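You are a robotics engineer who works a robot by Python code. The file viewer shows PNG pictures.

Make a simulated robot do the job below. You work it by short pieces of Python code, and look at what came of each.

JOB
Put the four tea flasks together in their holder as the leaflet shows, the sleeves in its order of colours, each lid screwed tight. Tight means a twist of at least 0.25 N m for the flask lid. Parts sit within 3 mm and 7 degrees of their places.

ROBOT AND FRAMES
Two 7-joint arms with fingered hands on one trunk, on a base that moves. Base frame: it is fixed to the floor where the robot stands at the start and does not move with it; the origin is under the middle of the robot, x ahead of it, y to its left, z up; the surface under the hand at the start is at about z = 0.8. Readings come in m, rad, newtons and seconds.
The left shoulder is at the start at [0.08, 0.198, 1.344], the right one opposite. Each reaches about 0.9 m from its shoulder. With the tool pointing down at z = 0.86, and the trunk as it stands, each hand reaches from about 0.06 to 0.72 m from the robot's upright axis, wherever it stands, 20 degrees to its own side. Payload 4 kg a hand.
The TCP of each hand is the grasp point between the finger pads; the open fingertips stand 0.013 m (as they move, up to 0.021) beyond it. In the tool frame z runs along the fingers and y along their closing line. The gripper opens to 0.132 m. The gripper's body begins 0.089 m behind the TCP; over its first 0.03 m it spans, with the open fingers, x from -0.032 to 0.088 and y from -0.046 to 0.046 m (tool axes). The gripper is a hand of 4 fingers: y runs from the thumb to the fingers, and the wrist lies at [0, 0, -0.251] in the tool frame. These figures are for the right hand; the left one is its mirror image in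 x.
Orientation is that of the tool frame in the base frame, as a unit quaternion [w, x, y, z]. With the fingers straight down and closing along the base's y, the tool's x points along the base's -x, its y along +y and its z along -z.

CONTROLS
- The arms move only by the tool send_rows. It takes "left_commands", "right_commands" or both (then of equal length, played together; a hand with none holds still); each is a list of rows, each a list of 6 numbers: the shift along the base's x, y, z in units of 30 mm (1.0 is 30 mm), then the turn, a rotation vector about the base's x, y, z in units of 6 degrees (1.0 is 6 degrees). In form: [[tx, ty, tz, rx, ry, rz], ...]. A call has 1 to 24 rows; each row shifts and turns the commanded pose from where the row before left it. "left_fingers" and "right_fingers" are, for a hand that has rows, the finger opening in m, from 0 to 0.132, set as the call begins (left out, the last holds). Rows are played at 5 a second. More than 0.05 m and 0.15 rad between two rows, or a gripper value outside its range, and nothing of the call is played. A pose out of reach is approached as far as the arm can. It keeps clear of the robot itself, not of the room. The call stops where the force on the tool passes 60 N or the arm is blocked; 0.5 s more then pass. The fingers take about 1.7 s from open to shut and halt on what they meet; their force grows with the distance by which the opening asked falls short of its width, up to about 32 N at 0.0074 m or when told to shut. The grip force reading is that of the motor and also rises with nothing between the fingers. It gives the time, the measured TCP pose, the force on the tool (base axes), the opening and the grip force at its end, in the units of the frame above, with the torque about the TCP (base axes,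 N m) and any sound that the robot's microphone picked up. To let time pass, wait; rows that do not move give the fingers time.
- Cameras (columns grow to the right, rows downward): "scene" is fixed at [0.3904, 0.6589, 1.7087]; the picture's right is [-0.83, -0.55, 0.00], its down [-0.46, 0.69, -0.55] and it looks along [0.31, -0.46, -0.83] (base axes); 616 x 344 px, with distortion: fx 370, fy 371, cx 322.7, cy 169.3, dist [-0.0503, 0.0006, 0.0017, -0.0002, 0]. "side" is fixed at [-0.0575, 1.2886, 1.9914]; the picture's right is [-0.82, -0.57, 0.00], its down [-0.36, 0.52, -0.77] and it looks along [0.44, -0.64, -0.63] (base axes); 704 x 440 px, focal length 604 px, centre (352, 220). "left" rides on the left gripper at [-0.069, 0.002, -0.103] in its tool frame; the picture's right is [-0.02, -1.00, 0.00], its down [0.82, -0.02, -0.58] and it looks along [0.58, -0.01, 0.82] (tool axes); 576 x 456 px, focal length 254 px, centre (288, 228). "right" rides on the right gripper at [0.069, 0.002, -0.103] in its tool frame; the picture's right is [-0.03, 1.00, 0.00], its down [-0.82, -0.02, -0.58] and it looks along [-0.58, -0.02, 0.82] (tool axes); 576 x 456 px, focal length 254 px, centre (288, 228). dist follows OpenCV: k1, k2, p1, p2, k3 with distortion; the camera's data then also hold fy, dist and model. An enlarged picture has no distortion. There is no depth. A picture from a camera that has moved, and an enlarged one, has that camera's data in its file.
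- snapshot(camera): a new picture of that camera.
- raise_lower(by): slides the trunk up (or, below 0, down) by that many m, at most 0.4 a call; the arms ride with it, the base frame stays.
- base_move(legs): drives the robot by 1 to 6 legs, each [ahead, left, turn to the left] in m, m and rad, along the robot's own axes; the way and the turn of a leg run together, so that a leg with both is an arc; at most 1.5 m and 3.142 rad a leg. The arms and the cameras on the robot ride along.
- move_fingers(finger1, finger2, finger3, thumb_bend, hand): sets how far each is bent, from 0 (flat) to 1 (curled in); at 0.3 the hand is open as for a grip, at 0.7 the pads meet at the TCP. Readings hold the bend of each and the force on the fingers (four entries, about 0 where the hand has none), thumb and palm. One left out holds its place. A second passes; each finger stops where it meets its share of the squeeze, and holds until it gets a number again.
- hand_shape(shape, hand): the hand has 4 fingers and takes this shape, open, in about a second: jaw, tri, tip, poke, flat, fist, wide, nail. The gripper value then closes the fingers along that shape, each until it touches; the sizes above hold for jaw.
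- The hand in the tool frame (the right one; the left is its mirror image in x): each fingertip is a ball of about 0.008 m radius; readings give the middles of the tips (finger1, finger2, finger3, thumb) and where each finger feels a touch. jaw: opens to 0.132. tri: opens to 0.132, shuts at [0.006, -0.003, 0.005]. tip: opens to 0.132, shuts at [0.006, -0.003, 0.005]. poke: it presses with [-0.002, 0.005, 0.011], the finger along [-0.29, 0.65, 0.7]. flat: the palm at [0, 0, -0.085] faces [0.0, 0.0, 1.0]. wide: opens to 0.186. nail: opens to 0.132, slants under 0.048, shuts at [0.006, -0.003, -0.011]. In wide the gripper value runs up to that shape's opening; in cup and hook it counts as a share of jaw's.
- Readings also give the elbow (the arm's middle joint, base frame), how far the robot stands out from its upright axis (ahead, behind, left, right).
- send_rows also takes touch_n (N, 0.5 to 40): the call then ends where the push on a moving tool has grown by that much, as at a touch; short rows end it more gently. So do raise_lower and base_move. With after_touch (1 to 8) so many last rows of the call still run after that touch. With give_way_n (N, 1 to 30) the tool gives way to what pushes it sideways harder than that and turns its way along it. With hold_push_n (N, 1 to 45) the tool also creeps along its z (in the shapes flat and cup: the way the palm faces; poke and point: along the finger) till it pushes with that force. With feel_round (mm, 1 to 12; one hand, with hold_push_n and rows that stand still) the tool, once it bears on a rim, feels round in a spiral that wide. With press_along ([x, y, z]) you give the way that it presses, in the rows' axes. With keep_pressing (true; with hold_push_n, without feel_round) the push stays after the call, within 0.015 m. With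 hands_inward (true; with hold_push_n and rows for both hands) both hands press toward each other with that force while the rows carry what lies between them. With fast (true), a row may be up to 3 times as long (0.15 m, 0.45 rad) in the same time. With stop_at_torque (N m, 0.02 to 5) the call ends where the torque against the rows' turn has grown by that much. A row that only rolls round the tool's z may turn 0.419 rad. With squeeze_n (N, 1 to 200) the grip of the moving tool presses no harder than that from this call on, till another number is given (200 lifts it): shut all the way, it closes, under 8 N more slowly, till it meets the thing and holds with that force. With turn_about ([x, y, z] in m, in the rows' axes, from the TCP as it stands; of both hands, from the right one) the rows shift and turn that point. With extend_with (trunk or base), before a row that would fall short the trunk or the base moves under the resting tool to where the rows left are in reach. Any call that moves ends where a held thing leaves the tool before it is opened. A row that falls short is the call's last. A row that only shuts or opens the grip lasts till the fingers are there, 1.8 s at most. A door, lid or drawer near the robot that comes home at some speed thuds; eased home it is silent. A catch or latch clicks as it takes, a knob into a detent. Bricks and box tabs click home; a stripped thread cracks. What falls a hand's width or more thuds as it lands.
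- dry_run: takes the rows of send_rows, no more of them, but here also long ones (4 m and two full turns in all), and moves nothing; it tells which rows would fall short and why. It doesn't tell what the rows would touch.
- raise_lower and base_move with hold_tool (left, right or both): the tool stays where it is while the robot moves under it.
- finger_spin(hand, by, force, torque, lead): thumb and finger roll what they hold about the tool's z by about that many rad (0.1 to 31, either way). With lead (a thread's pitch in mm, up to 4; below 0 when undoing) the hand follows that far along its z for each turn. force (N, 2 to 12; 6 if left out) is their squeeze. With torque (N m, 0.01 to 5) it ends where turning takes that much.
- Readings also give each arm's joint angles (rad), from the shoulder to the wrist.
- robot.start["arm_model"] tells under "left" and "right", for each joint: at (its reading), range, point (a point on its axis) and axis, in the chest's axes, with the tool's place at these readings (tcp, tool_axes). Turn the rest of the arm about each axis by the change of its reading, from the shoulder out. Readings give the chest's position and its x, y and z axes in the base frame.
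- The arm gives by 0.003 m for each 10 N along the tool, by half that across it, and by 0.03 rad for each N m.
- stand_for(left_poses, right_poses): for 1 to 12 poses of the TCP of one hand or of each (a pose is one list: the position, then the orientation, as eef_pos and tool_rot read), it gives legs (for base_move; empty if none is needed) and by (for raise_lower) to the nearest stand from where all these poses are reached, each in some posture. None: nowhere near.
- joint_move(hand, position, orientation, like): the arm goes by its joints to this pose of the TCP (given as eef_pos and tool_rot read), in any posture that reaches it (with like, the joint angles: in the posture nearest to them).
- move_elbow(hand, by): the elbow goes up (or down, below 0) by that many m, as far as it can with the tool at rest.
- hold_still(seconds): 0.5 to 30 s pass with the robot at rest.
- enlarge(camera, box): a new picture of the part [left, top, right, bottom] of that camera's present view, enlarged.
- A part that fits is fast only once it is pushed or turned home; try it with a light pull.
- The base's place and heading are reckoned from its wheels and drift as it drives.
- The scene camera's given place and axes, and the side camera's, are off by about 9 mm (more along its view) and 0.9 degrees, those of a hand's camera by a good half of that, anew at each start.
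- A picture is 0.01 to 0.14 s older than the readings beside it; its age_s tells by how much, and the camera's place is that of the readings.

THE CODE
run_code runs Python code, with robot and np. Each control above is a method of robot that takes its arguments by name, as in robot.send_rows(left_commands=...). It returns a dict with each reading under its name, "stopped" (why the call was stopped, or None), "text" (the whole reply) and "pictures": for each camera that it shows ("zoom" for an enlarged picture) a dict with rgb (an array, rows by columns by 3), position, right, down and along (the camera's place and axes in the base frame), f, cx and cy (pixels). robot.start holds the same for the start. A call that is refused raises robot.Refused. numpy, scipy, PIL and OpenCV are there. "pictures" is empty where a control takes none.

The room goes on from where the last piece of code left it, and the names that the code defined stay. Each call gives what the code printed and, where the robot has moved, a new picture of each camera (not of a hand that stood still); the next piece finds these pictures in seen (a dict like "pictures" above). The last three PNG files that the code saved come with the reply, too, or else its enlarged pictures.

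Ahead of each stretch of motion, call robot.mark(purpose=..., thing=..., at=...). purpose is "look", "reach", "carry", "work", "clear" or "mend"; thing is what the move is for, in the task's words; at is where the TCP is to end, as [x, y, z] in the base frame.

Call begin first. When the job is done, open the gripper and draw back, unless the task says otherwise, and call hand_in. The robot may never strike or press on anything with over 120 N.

Request:
begin()

```text
The code runs in /workdir/runs/start0.
t: 0.0
left_eef_pos: [0.4215, 0.3937, 1.0327]
left_tool_rot: [0.0, -0.001, 1.0, -0.001]
left_contact_force: [0.1, 0.5, -0.1]
left_wrist_torque: [-0.02, 0.04, 0.01]
left_finger_gap: 0.1323
left_grip_force: 0.2
left_shape: jaw
left_bend: [0.3, 0.3, 0.3, 0.3]
left_finger forces: [0.0, 0.1, 0.0, 0.0, 0.0, 0.1]
left_fingertips: [[-0.0177, 0.0737, 0.0057], [0.0182, 0.0738, 0.005], [0.0175, -0.0735, 0.0054], [-0.0178, -0.0735, 0.0043]]
left_joint angles: [0.522, -0.401, 1.663, 0.801, 1.295, -2.861, 2.344]
left_elbow: [0.1721, 0.2482, 1.1737]
right_eef_pos: [0.4586, 0.0317, 1.0121]
right_tool_rot: [0.0, 0.0, 1.0, 0.0]
right_contact_force: [0.4, 0.4, 0.3]
right_wrist_torque: [-0.03, 0.02, -0.03]
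right_finger_gap: 0.132
right_grip_force: 0.1
right_shape: jaw
right_bend: [0.3, 0.3, 0.3, 0.3]
right_finger forces: [0.1, 0.0, 0.0, 0.0, 0.1, 0.1]
right_fingertips: [[0.0178, 0.0742, 0.0048], [-0.018, 0.0742, 0.0045], [-0.0179, -0.0743, 0.0048], [0.0175, -0.074, 0.0048]]
right_joint angles: [-0.546, -0.096, 1.312, 0.845, 1.845, 2.861, 0.822]
right_elbow: [0.2111, -0.117, 1.1543]
trunk travel left (down, up): [-0.753, 0.087]
robot x, y, heading: [-0.0018, 0.003, 0.001]
stands out: [0.519, 0.275, 0.477, 0.29]
chest position: [0.0021, 0.0014, 1.3432]
chest axes: [[1.0, 0.0, -0.0019], [0.0, 1.0, -0.001], [0.0019, 0.001, 1.0]]
at 0 s; pictures: scene, right, left, side
```

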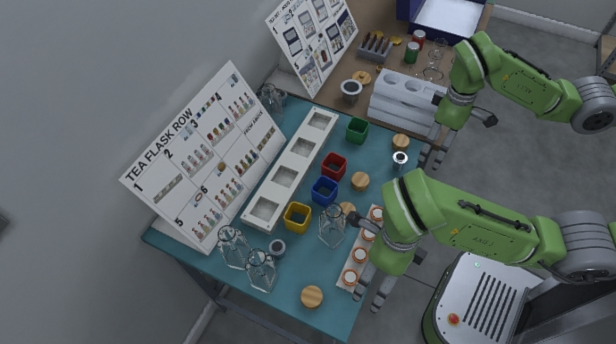

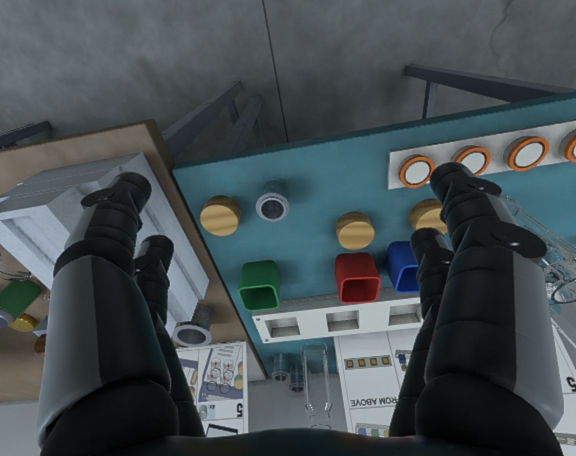

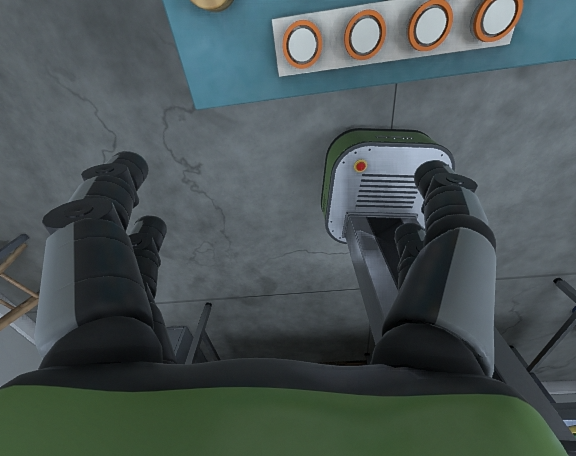

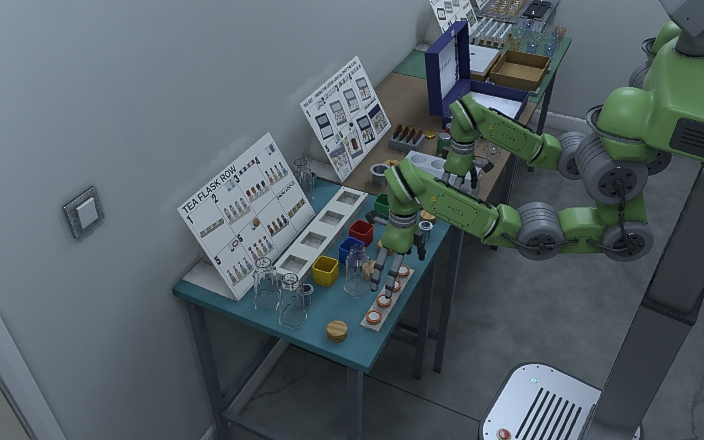

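```python
from PIL import Image
import cv2, os
def save(p,name,scale=1):
    im=Image.fromarray(np.asarray(p['rgb']).astype(np.uint8))
    if scale!=1: im=im.resize((int(im.width*scale),int(im.height*scale)),Image.LANCZOS)
    im.save(name)
r=robot.enlarge(camera='scene',box=[110,50,300,260])
print(r['text'])
p=r['pictures']['zoom']; print({k:v for k,v in p.items() if k!='rgb'},p['rgb'].shape)
save(p,'a.png')
r=robot.enlarge(camera='side',box=[170,120,330,310])
p=r['pictures']['zoom']; print({k:v for k,v in p.items() if k!='rgb'},p['rgb'].shape)
save(p,'b.png')
print(robot.start.keys())
print(robot.start['arm_model'])
```

```text
1.62 times; it has an f, cx and cy of its own
{'position': array([0.3904, 0.6589, 1.7087]), 'right': array([-0.8335, -0.5526,  0.    ]), 'down': array([-0.4603,  0.6943, -0.5532]), 'along': array([ 0.3057, -0.4611, -0.833 ]), 'f': 598.8, 'cx': 502.5, 'cy': 197.6, 'age_s': 0.139} (346, 616, 3)
{'position': array([-0.0575,  1.2886,  1.9914]), 'right': array([-0.8239, -0.5667,  0.    ]), 'down': array([-0.3591,  0.5221, -0.7736]), 'along': array([ 0.4384, -0.6374, -0.6337]), 'f': 1399.8, 'cx': 588.2, 'cy': 231.6, 'age_s': 0.138} (440, 704, 3)
dict_keys(['stopped', 'text', 't', 'left_eef_pos', 'left_tool_rot', 'left_contact_force', 'left_wrist_torque', 'left_finger_gap', 'left_grip_force', 'left_shape', 'left_bend', 'left_finger forces', 'left_fingertips', 'left_joint angles', 'left_elbow', 'right_eef_pos', 'right_tool_rot', 'right_contact_force', 'right_wrist_torque', 'right_finger_gap', 'right_grip_force', 'right_shape', 'right_bend', 'right_finger forces', 'right_fingertips', 'right_joint angles', 'right_elbow', 'trunk travel left (down, up)', 'robot x, y, heading', 'stands out', 'chest position', 'chest axes', 'pictures', 'arm_model'])
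{'left': {'at': [0.52203, -0.4023, 1.66365, 0.80163, 1.29503, -2.86077, 2.34363], 'range': [[-1.8675, 1.8675], [-1.15192, 2.16421], [-0.45379, 1.65806], [0.03491, 2.56563], [-2.86234, 2.86234], [-2.86234, 2.86234], [-3.00197, 3.00197]], 'point': [[0.0773, 0.196, 0.1005], [0.0775, 0.1961, 0.0005], [0.0208, 0.1635, -0.1542], [0.169, 0.2488, -0.1706], [0.2583, 0.3001, -0.156], [0.4166, 0.3912, -0.0576], [0.4169, 0.3914, -0.1276]], 'axis': [[-0.0019, -0.001, 1.0], [0.4986, -0.8668, 0.0], [0.4986, -0.8668, 0.0], [0.4986, -0.8668, 0.0], [-0.763, -0.4389, -0.4745], [-0.6068, -0.6211, 0.4961], [-0.004, -0.0027, 1.0]], 'slides': [False, False, False, False, False, False, False], 'tcp': [0.4176, 0.3919, -0.3089], 'tool_axes': [[-1.0, 0.0005, -0.0039], [0.0005, 1.0, 0.0027], [0.004, 0.0027, -1.0]]}, 'right': {'at': [-0.54646, -0.09634, 1.31301, 0.84526, 1.84551, 2.86112, 0.82153], 'range': [[-1.8675, 1.8675], [-1.15192, 2.16421], [-0.45379, 1.65806], [0.03491, 2.56563], [-2.86234, 2.86234], [-2.86234, 2.86234], [-3.00197, 3.00197]], 'point': [[0.0773, -0.199, 0.1001], [0.0775, -0.1989, 0.0001], [0.064, -0.2071, -0.1671], [0.2093, -0.1188, -0.1912], [0.2974, -0.0652, -0.1767], [0.4535, 0.0298, -0.0785], [0.4537, 0.0299, -0.1485]], 'axis': [[0.0019, 0.001, -1.0], [0.5197, -0.8544, 0.0001], [0.5197, -0.8544, 0.0001], [0.5197, -0.8544, 0.0001], [0.7525, 0.4577, 0.4735], [0.5915, 0.6347, -0.4973], [0.0032, 0.0016, -1.0]], 'slides': [False, False, False, False, False, False, False], 'tcp': [0.4543, 0.0302, -0.3298], 'tool_axes': [[-1.0, 0.0002, -0.0032], [0.0002, 1.0, 0.0016], [0.0032, 0.0016, -1.0]]}}
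at 0 s; pictures: a.png, b.png
```

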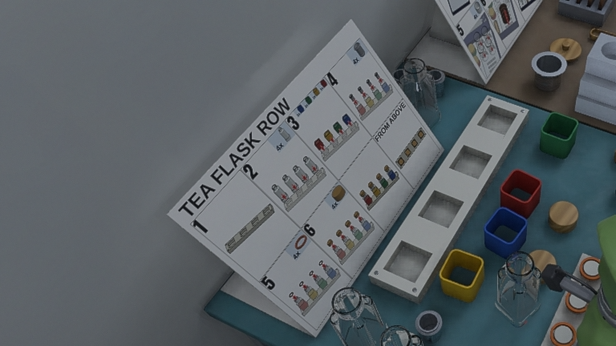

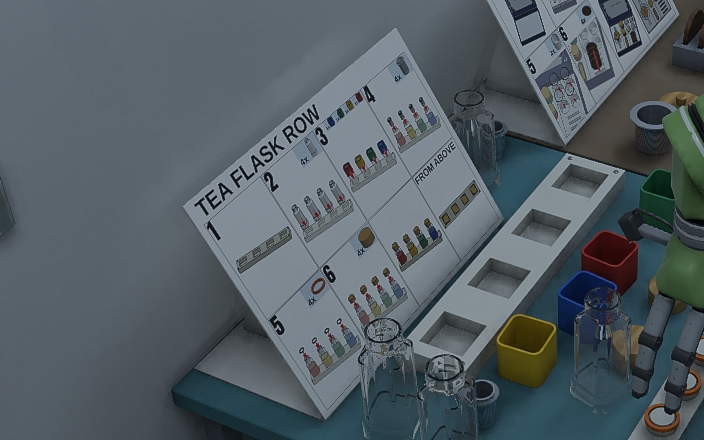

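```python
def zoom(cam,box,name=None,scale=1):
    r=robot.enlarge(camera=cam,box=box)
    p=r['pictures']['zoom']
    if name: save(p,name,scale)
    return p
zoom('scene',[135,130,235,215],'a.png',2)
zoom('scene',[180,85,280,170],'b.png',2)
zoom('scene',[165,165,265,250],'c.png',2)
```

```text
at 0 s; pictures: a.png, b.png, c.png
```

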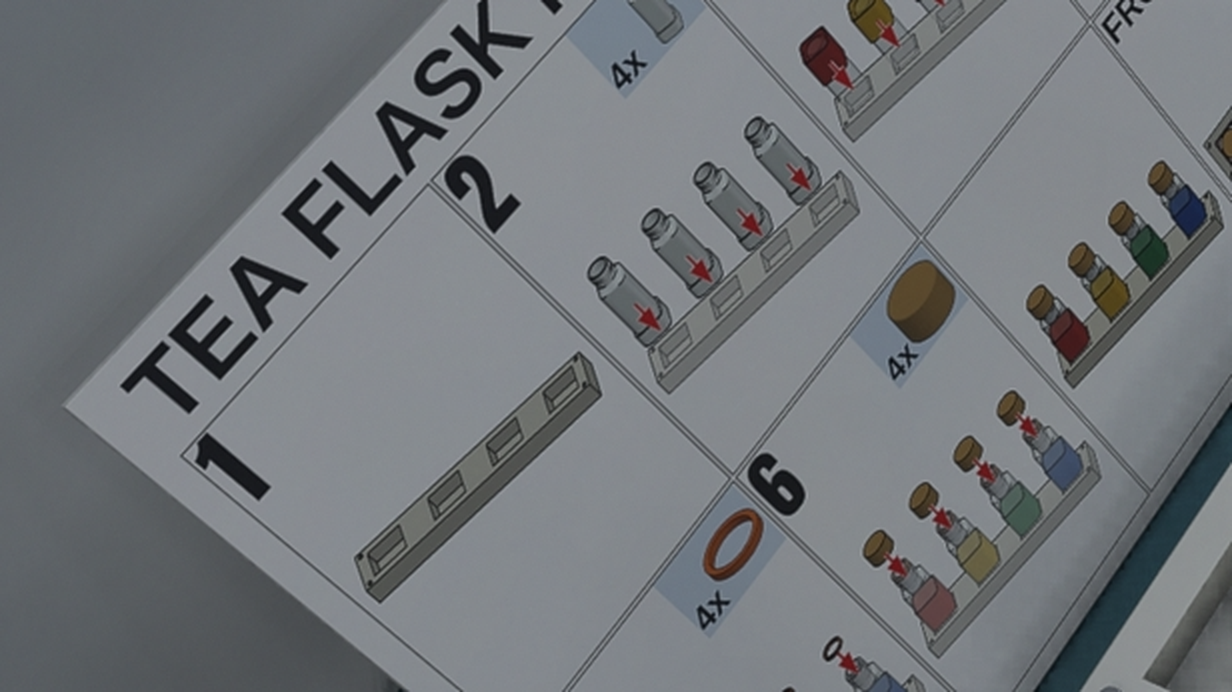

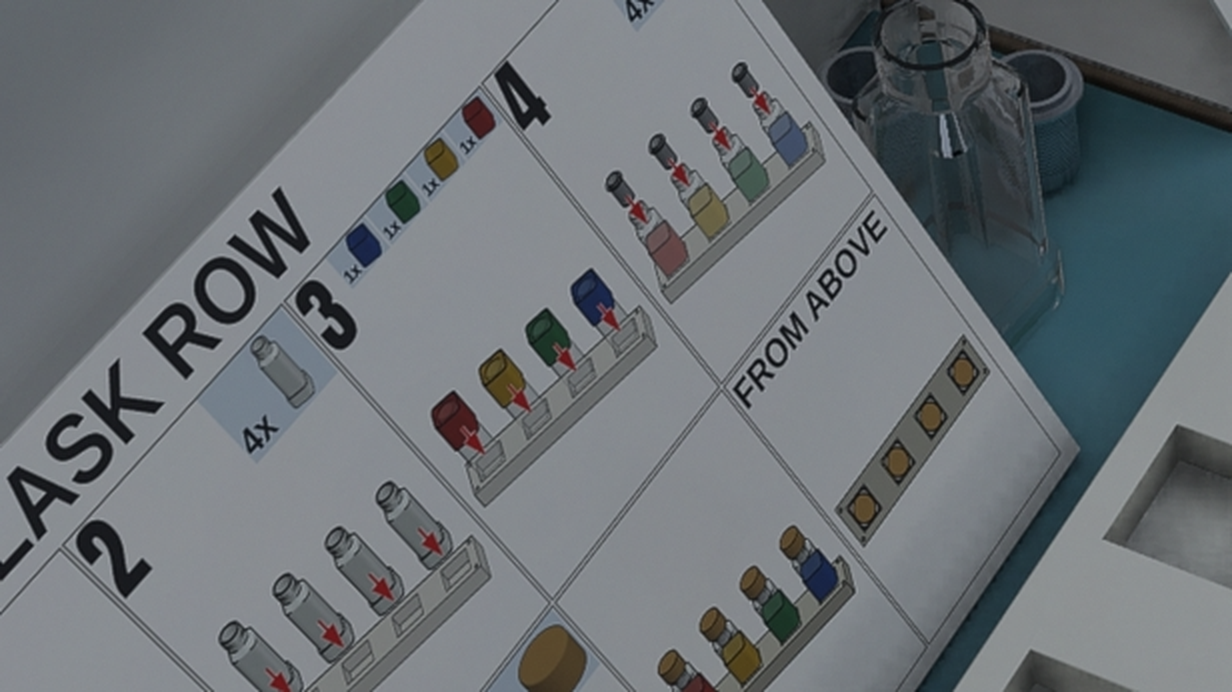

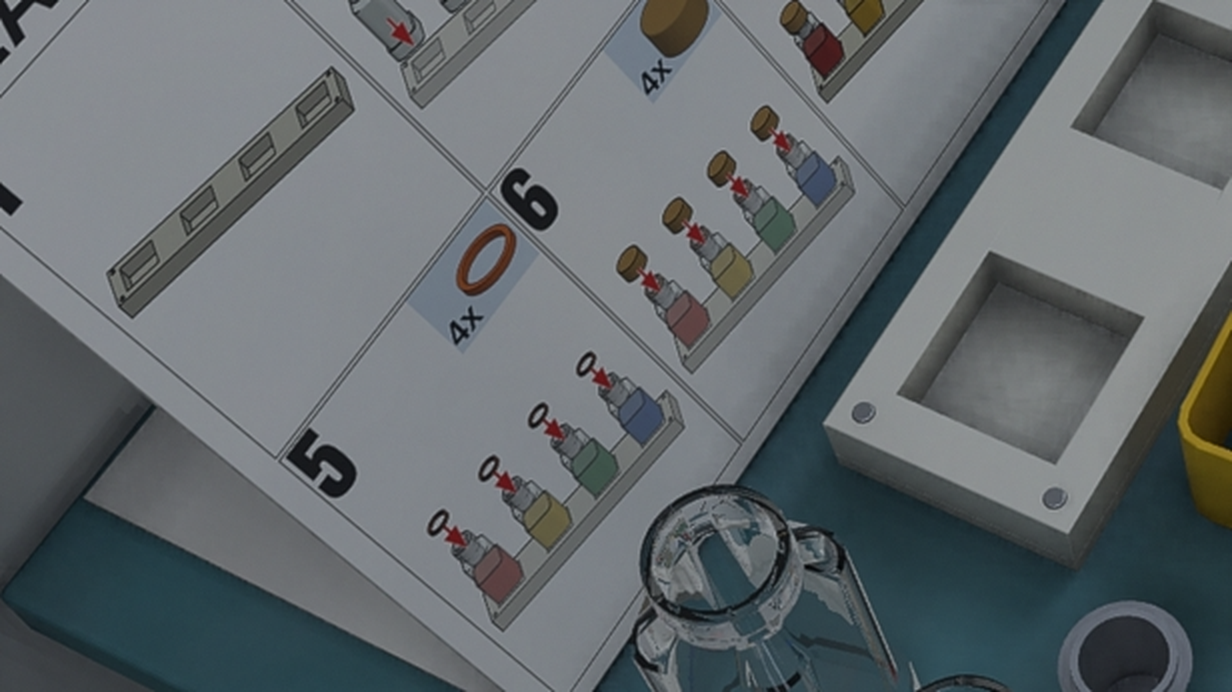

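```python
zoom('scene',[215,80,275,130],'a.png',2)
zoom('scene',[180,195,240,245],'b.png',2)
zoom('scene',[215,140,280,195],'c.png',2)
```

```text
at 0 s; pictures: a.png, b.png, c.png
```

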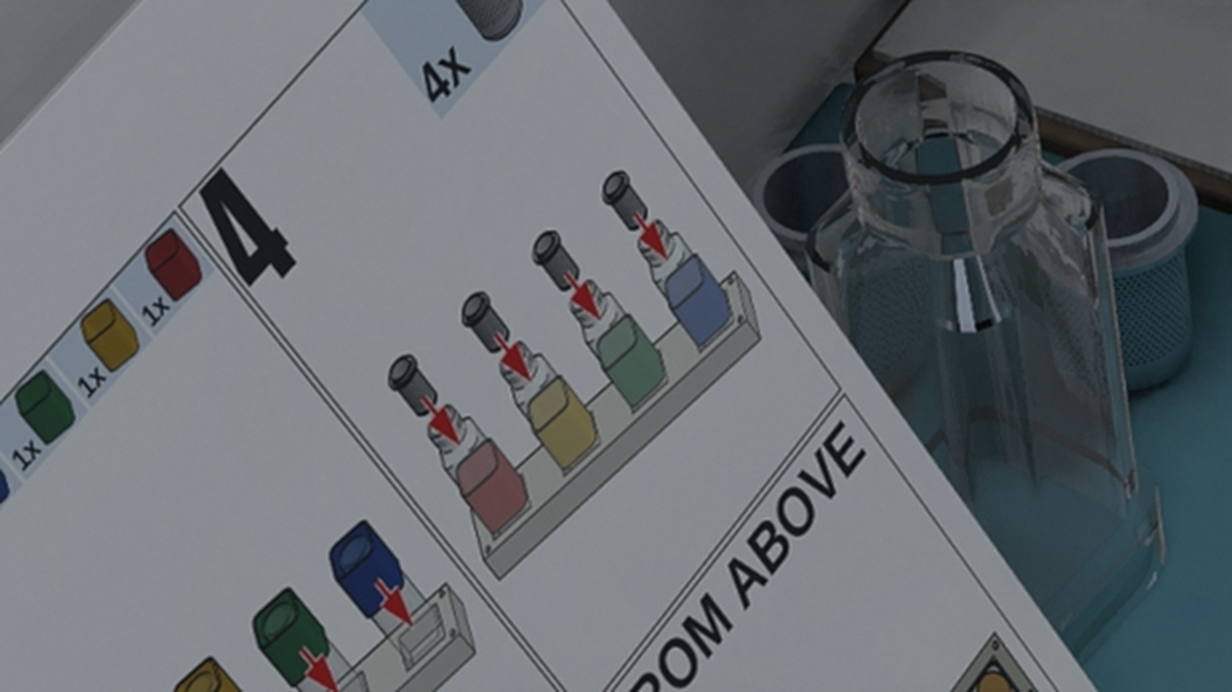

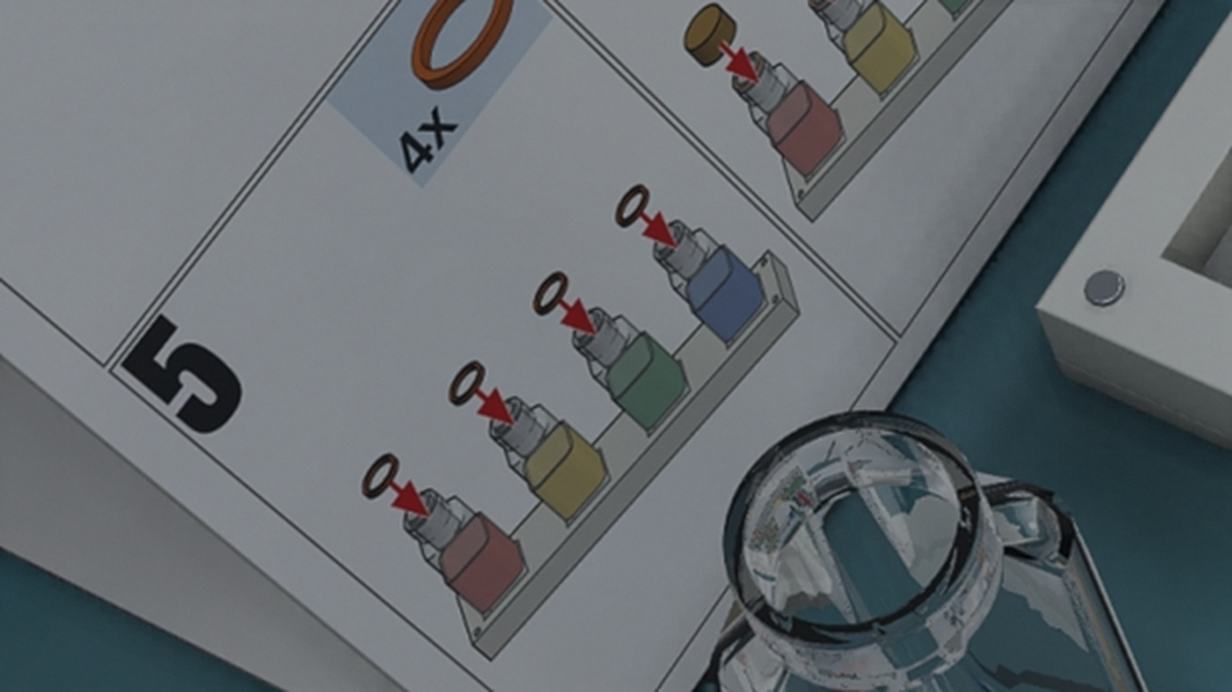

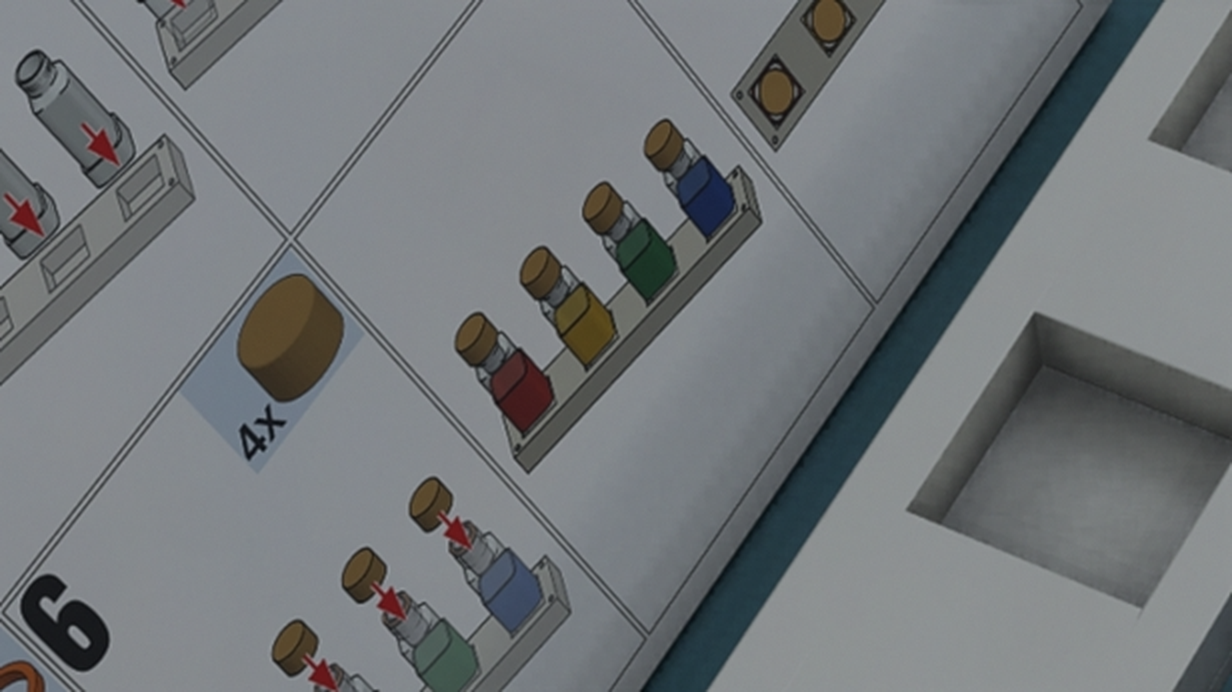

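```python
zoom('scene',[200,190,400,320],'a.png',2)
zoom('scene',[240,80,440,220],'b.png',2)
zoom('side',[240,170,450,350],'c.png',2)
```

```text
at 0 s; pictures: a.png, b.png, c.png
```

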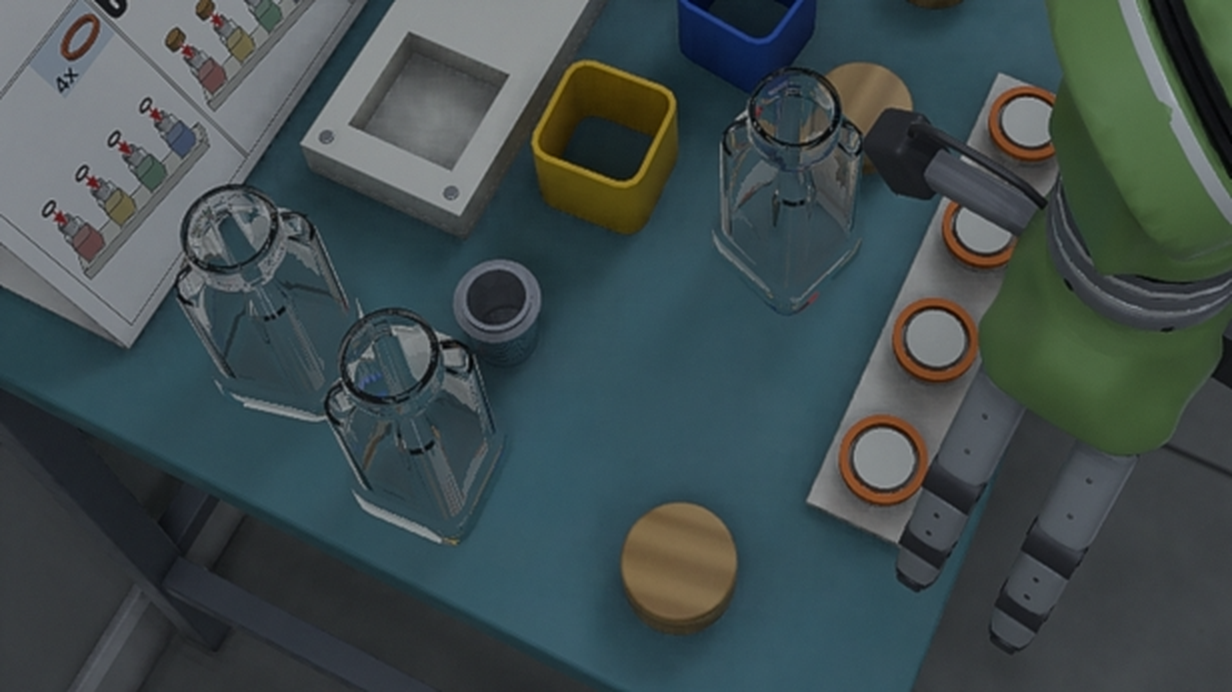

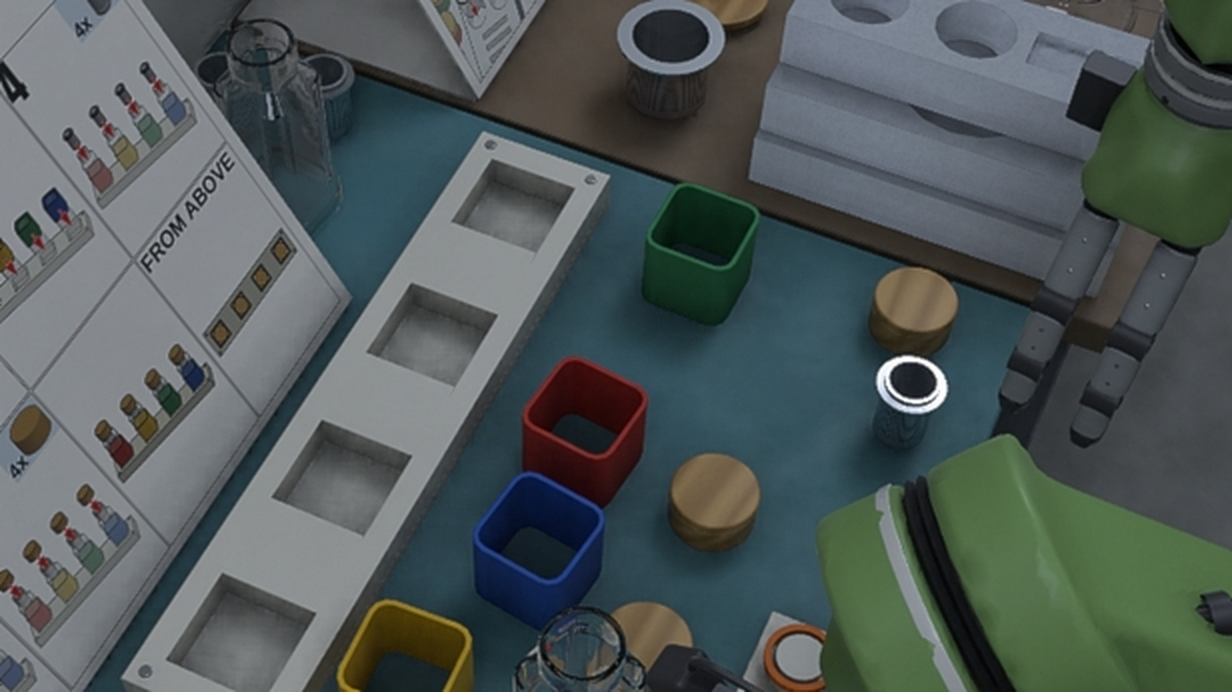

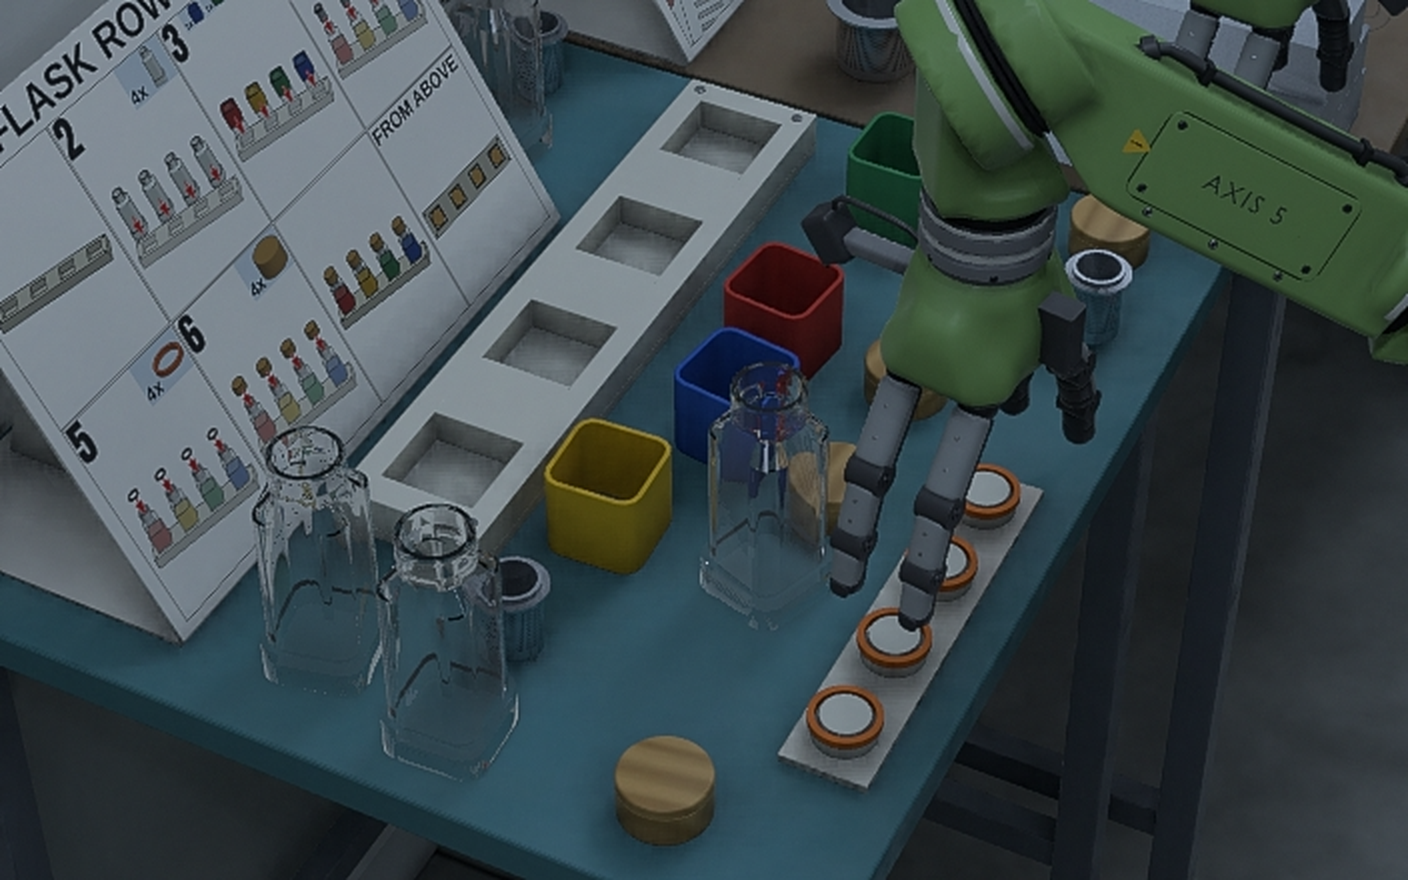

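```python
import time
for c in ['scene','side','left','right']:
    p=robot.start['pictures'][c]; print(c,{k:v for k,v in p.items() if k!='rgb'})
zoom('right',[180,150,420,340],'a.png',2)
zoom('right',[230,290,380,440],'b.png',2)
zoom('right',[370,110,576,330],'c.png',2)
```

```text
scene {'position': array([0.3904, 0.6589, 1.7087]), 'right': array([-0.8335, -0.5526,  0.    ]), 'down': array([-0.4603,  0.6943, -0.5532]), 'along': array([ 0.3057, -0.4611, -0.833 ]), 'f': 370.0, 'cx': 322.7, 'cy': 169.3, 'fy': 371.0, 'dist': array([-0.0503,  0.0006,  0.0017, -0.0002,  0.    ]), 'model': 'radial', 'age_s': 0.139}
side {'position': array([-0.0575,  1.2886,  1.9914]), 'right': array([-0.8239, -0.5667,  0.    ]), 'down': array([-0.3591,  0.5221, -0.7736]), 'along': array([ 0.4384, -0.6374, -0.6337]), 'f': 604.4, 'cx': 352.0, 'cy': 220.0, 'age_s': 0.138}
left {'position': array([0.4907, 0.3957, 1.1345]), 'right': array([ 2.520e-02, -9.997e-01, -2.000e-04]), 'down': array([-0.8166, -0.0207,  0.5768]), 'along': array([-0.5766, -0.0144, -0.8169]), 'f': 254.4, 'cx': 288.0, 'cy': 228.0, 'age_s': 0.122}
right {'position': array([0.3884, 0.0355, 1.1146]), 'right': array([ 2.650e-02,  9.997e-01, -7.000e-04]), 'down': array([ 0.8157, -0.0213,  0.5781]), 'along': array([ 0.5779, -0.0158, -0.8159]), 'f': 254.4, 'cx': 288.0, 'cy': 228.0, 'age_s': 0.124}
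at 0 s; pictures: a.png, b.png, c.png
```

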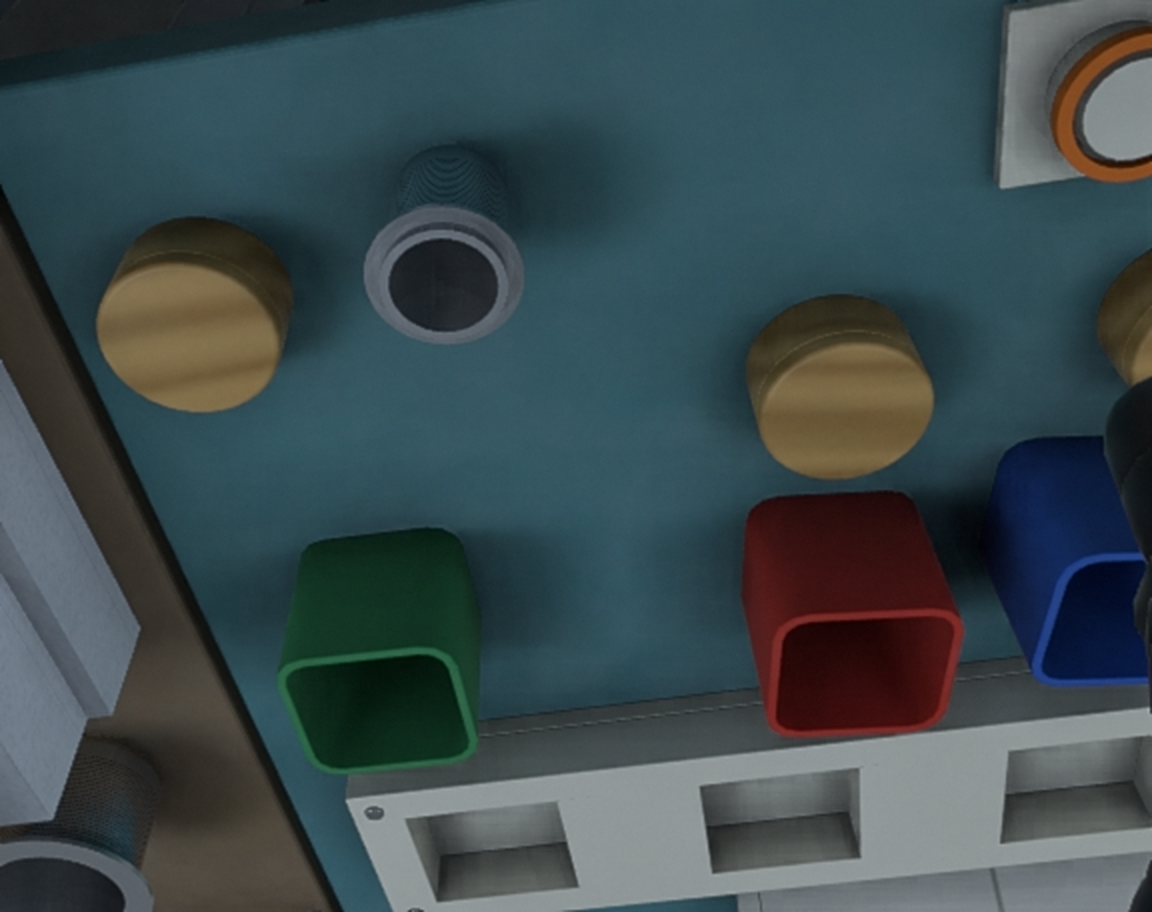

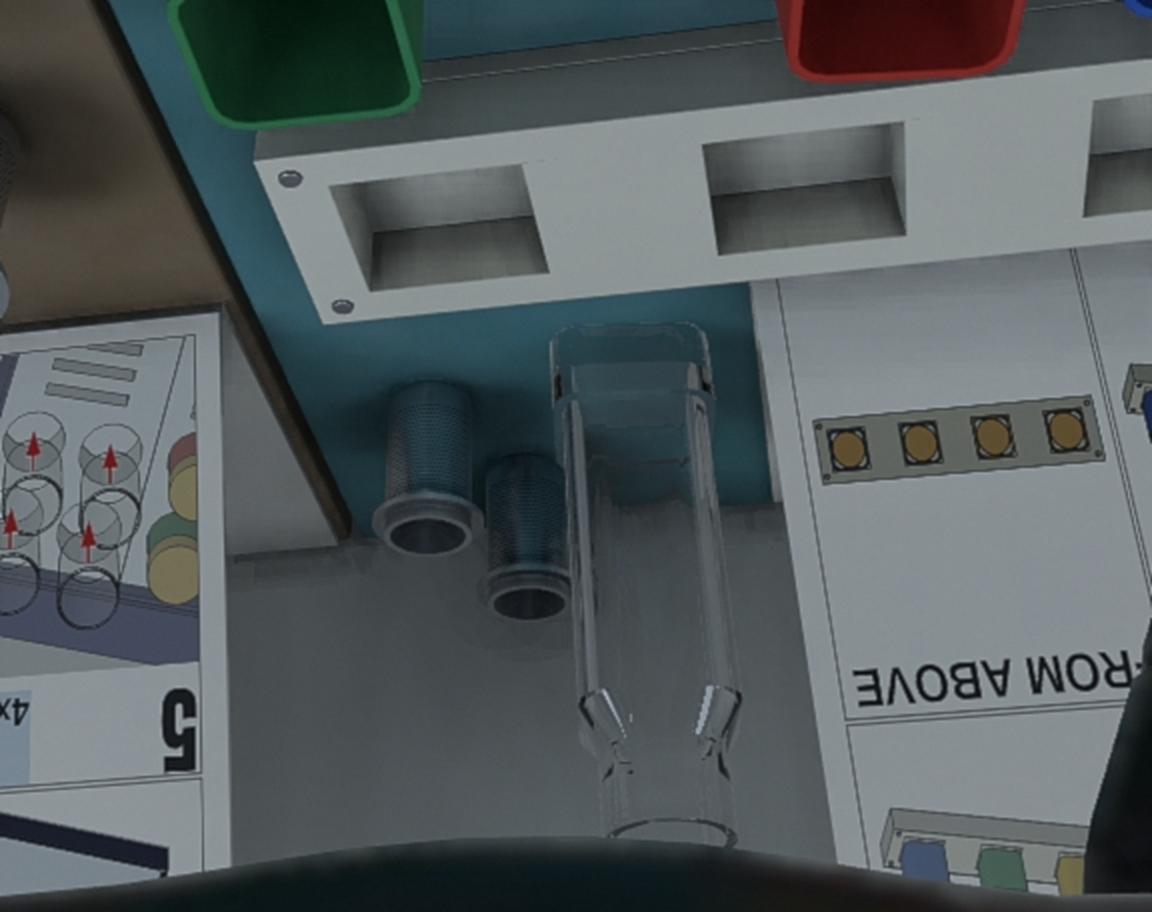

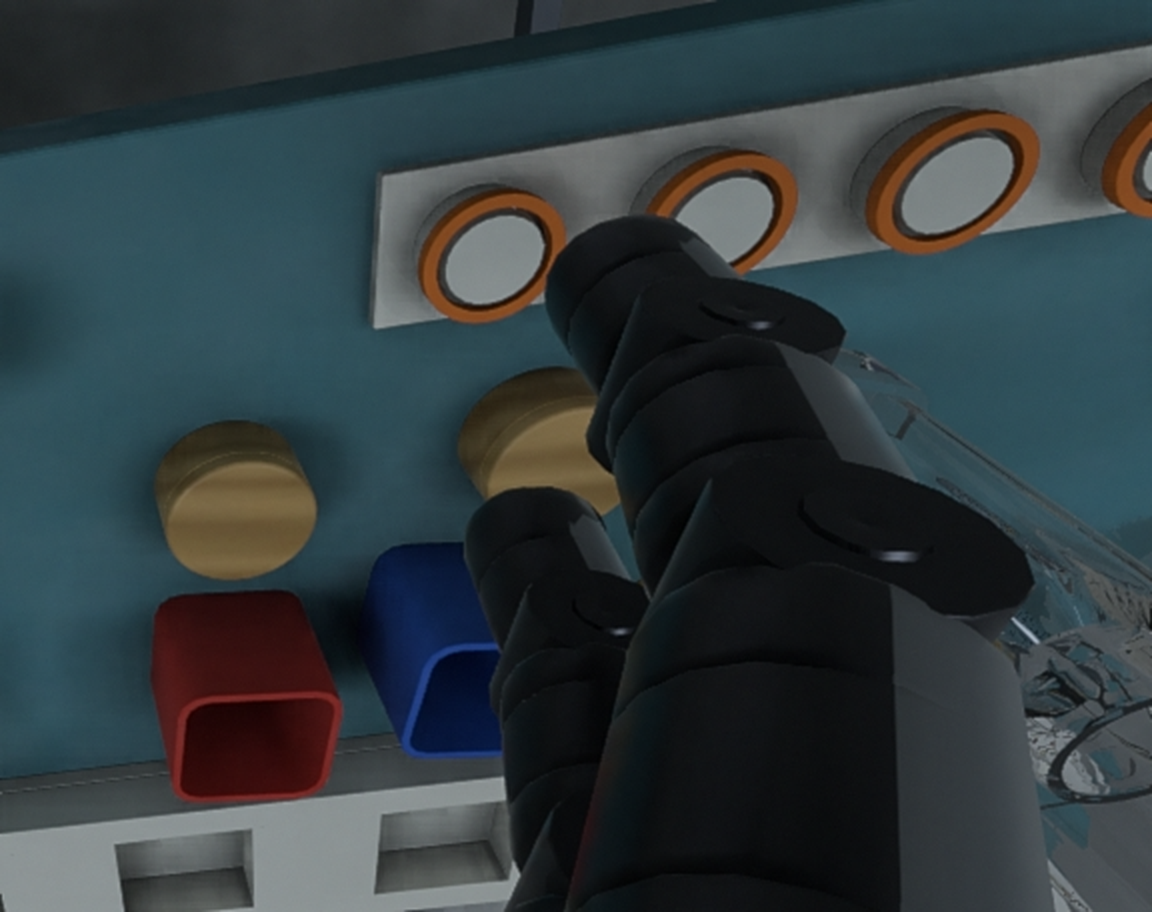

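```python
from scipy.spatial.transform import Rotation as Rot
from scipy.optimize import least_squares
from scipy import ndimage as ndi
import pickle
np.set_printoptions(precision=4,suppress=True,linewidth=160)
def q2R(q): return Rot.from_quat([q[1],q[2],q[3],q[0]]).as_matrix()
def R2q(R):
    q=Rot.from_matrix(R).as_quat(); return [q[3],q[0],q[1],q[2]]
CAL={c:np.zeros(6) for c in ['scene','side','left','right']}   # correction in camera axes: shift, rotvec
class Shot:
    def __init__(s,cam,p):
        s.cam=cam; s.rgb=np.asarray(p['rgb']).astype(np.uint8)
        R=np.array([p['right'],p['down'],p['along']]).T
        U,_,Vt=np.linalg.svd(R); s.R0=U@Vt
        s.p0=np.array(p['position'],float); s.f=p['f']; s.fy=p.get('fy',p['f']); s.cx=p['cx']; s.cy=p['cy']; s.dist=p.get('dist',None)
        s.extra=np.zeros(6)
    def pose(s,cal=None):
        c=(CAL[s.cam] if cal is None else cal)+s.extra
        return s.p0+s.R0@c[:3], s.R0@Rot.from_rotvec(c[3:]).as_matrix()
    def proj(s,X,cal=None):
        p,R=s.pose(cal); Y=(np.atleast_2d(X)-p)@R
        x=Y[:,0]/Y[:,2]; y=Y[:,1]/Y[:,2]
        if s.dist is not None:
            k1,k2,p1,p2,k3=s.dist; r2=x*x+y*y; g=1+k1*r2+k2*r2*r2
            x,y=x*g+2*p1*x*y+p2*(r2+2*x*x), y*g+p1*(r2+2*y*y)+2*p2*x*y
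        return np.c_[s.f*x+s.cx,s.fy*y+s.cy]
    def ray(s,uv,cal=None):
        p,R=s.pose(cal)
        x=(uv[0]-s.cx)/s.f; y=(uv[1]-s.cy)/s.fy
        if s.dist is not None:
            o=cv2.undistortPoints(np.array([[[uv[0],uv[1]]]],float),np.array([[s.f,0,s.cx],[0,s.fy,s.cy],[0,0,1]]),np.array(s.dist)); x,y=o[0,0]
        d=R@np.array([x,y,1]); return p,d/np.linalg.norm(d)
    def onz(s,uv,z):
        p,d=s.ray(uv); return p+d*(z-p[2])/d[2]
def tri(obs):
    A=np.zeros((3,3));b=np.zeros(3)
    for s,uv in obs:
        p,d=s.ray(uv); M=np.eye(3)-np.outer(d,d); A+=M;b+=M@p
    X=np.linalg.solve(A,b)
    return X,[np.linalg.norm(np.cross(X-s.ray(uv)[0],s.ray(uv)[1])) for s,uv in obs]
def zs(cam,box):
    return Shot(cam,robot.enlarge(camera=cam,box=[int(round(b)) for b in box])['pictures']['zoom'])
def show(s,name,scale=2,curves=(),gamma=1.0,pts=()):
    im=s.rgb
    if gamma!=1: im=(255*(im/255.)**gamma).astype(np.uint8)
    im=cv2.resize(im,None,fx=scale,fy=scale,interpolation=cv2.INTER_CUBIC)
    for C in curves:
        uv=(s.proj(C)+0.5+PIX)*scale-0.5
        if np.all(np.abs(uv)<1e5):
            cv2.polylines(im,[np.round(uv*16).astype(np.int32)],False,(255,0,255),1,cv2.LINE_AA,4)
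    for u in pts:
        cv2.circle(im,tuple(np.round(((np.array(u)+0.5)*scale-0.5)*16).astype(int)),16,(255,255,0),1,cv2.LINE_AA,4)
    Image.fromarray(im).save(name)
PIX=-0.5  # array index = image coordinate + PIX
S0={c:Shot(c,robot.start['pictures'][c]) for c in ['scene','side','left','right']}
sb=zs('scene',[240,80,440,220]); sa=zs('scene',[200,190,400,320]); sc=zs('side',[240,170,450,350]); ra=zs('right',[180,150,420,340]); rb=zs('right',[230,290,380,440])
for s in [sb,sa,sc,ra,rb]: print(s.f,s.cx,s.cy,s.rgb.shape)
h=lambda u,v:(u/2,v/2)
print('screw far right',tri([(sb,h(491,146)),(sc,h(700,90)),(rb,h(342,306))]))
print('screw near right',tri([(sb,h(591,180)),(sc,h(797,118)),(rb,h(290,179))]))
print('screw far left',tri([(sb,h(145,671)),(sa,h(326,136)),(sc,h(368,479))]))
print('lid left',tri([(sa,h(679,562)),(sc,h(665,775))]))
print('lid mid',tri([(sb,h(714,493)),(ra,h(846,410))]))
print('lid right',tri([(sb,h(915,302)),(ra,h(190,337)),(sc,h(1110,220))]))
print('strainer near',tri([(sb,h(912,379)),(ra,h(443,285)),(sc,h(1099,267))]))
print('strainer left',tri([(sa,h(497,297)),(sc,h(515,577))]))
print('flask1',tri([(sa,h(230,229)),(sc,h(305,451))]))
print('flask2',tri([(sa,h(390,356)),(sc,h(435,530))]))
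print('flask3',tri([(sa,h(795,107)),(sc,h(769,387))]))
print('peg1',tri([(sa,h(883,459)),(sc,h(846,714))]))
print('board corner',tri([(sa,h(808,501)),(sc,h(780,754))]))
print('yellow',tri([(sa,h(605,126)),(sc,h(609,461))]))
print('red',tri([(sb,h(586,410)),(sc,h(785,283)),(ra,h(865,675))]))
```

```text
910.5 264.6 221.4 (346, 616, 3)
975.7 368.8 -54.5 (346, 616, 3)
1477.5 369.1 122.2 (440, 704, 3)
610.5 259.2 187.2 (456, 576, 3)
773.3 236.3 -188.5 (456, 576, 3)
screw far right (array([ 0.8708, -0.0177,  0.8185]), [np.float64(0.0030323909808866968), np.float64(0.004552566650205771), np.float64(0.0071393738275956345)])
screw near right (array([ 0.7999, -0.0285,  0.8187]), [np.float64(0.003069145496268199), np.float64(0.004719595214714865), np.float64(0.00720858694590629)])
screw far left (array([0.8063, 0.4059, 0.8222]), [np.float64(0.00043804255494136996), np.float64(0.00034234152739415175), np.float64(0.0007496065278216896)])
lid left (array([0.5428, 0.4797, 0.8127]), [np.float64(0.001650013240047135), np.float64(0.001650013240046692)])
lid mid (array([0.6133, 0.1312, 0.8141]), [np.float64(0.0035243338580499863), np.float64(0.003524333858049916)])
lid right (array([ 0.5836, -0.0659,  0.8045]), [np.float64(0.004712166621979355), np.float64(0.007213555480310164), np.float64(0.003636122118076493)])
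strainer near (array([0.5515, 0.0122, 0.8335]), [np.float64(0.0033650388138402715), np.float64(0.005376158721560428), np.float64(0.0032868112389156635)])
strainer left (array([0.678 , 0.4311, 0.8384]), [np.float64(0.0007137503976334044), np.float64(0.0007137503976335153)])
flask1 (array([0.7584, 0.4961, 0.9391]), [np.float64(0.001174521809236822), np.float64(0.0011745218092368947)])
flask2 (array([0.6667, 0.5022, 0.9384]), [np.float64(0.0014665846374571987), np.float64(0.0014665846374571493)])
flask3 (array([0.5914, 0.3129, 0.9335]), [np.float64(0.0018487978475717453), np.float64(0.0018487978475716215)])
peg1 (array([0.491 , 0.3878, 0.8076]), [np.float64(0.001537210752110385), np.float64(0.001537210752110289)])
board corner (array([0.5117, 0.4193, 0.7921]), [np.float64(0.0015596241363815256), np.float64(0.0015596241363813775)])
yellow (array([0.6869, 0.3324, 0.8428]), [np.float64(0.0012963973716573374), np.float64(0.0012963973716575462)])
red (array([0.6966, 0.142 , 0.8427]), [np.float64(0.00298559178797807), np.float64(0.004179236967456897), np.float64(0.006307486876785494)])
at 0 s; pictures: 018_zoom.png, 019_zoom.png, 020_zoom.png
```

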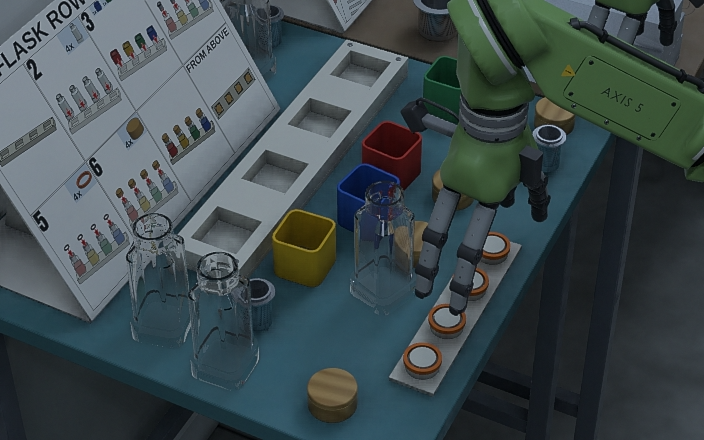

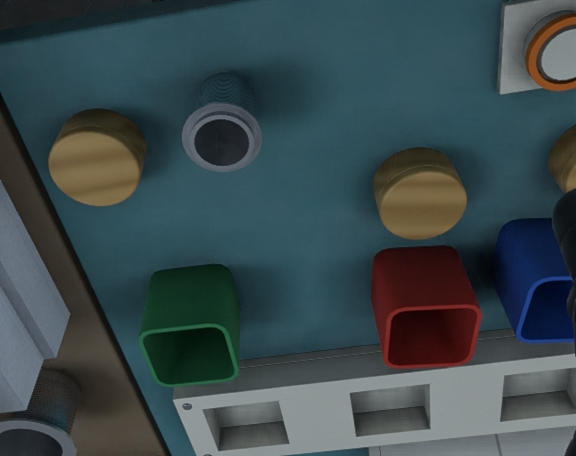

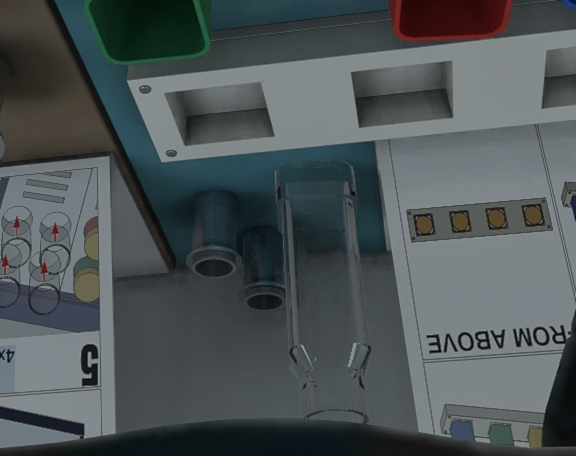

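```python
la=zs('left',[255,0,545,110]); rc=zs('right',[370,110,576,230])
s1=zs('side',[150,260,560,440]); show(s1,'a.png',2,gamma=0.6)
show(la,'b.png',2)
s2=zs('scene',[150,200,560,344]); show(s2,'c.png',2,gamma=0.6)
```

```text
at 0 s; pictures: a.png, b.png, c.png
```

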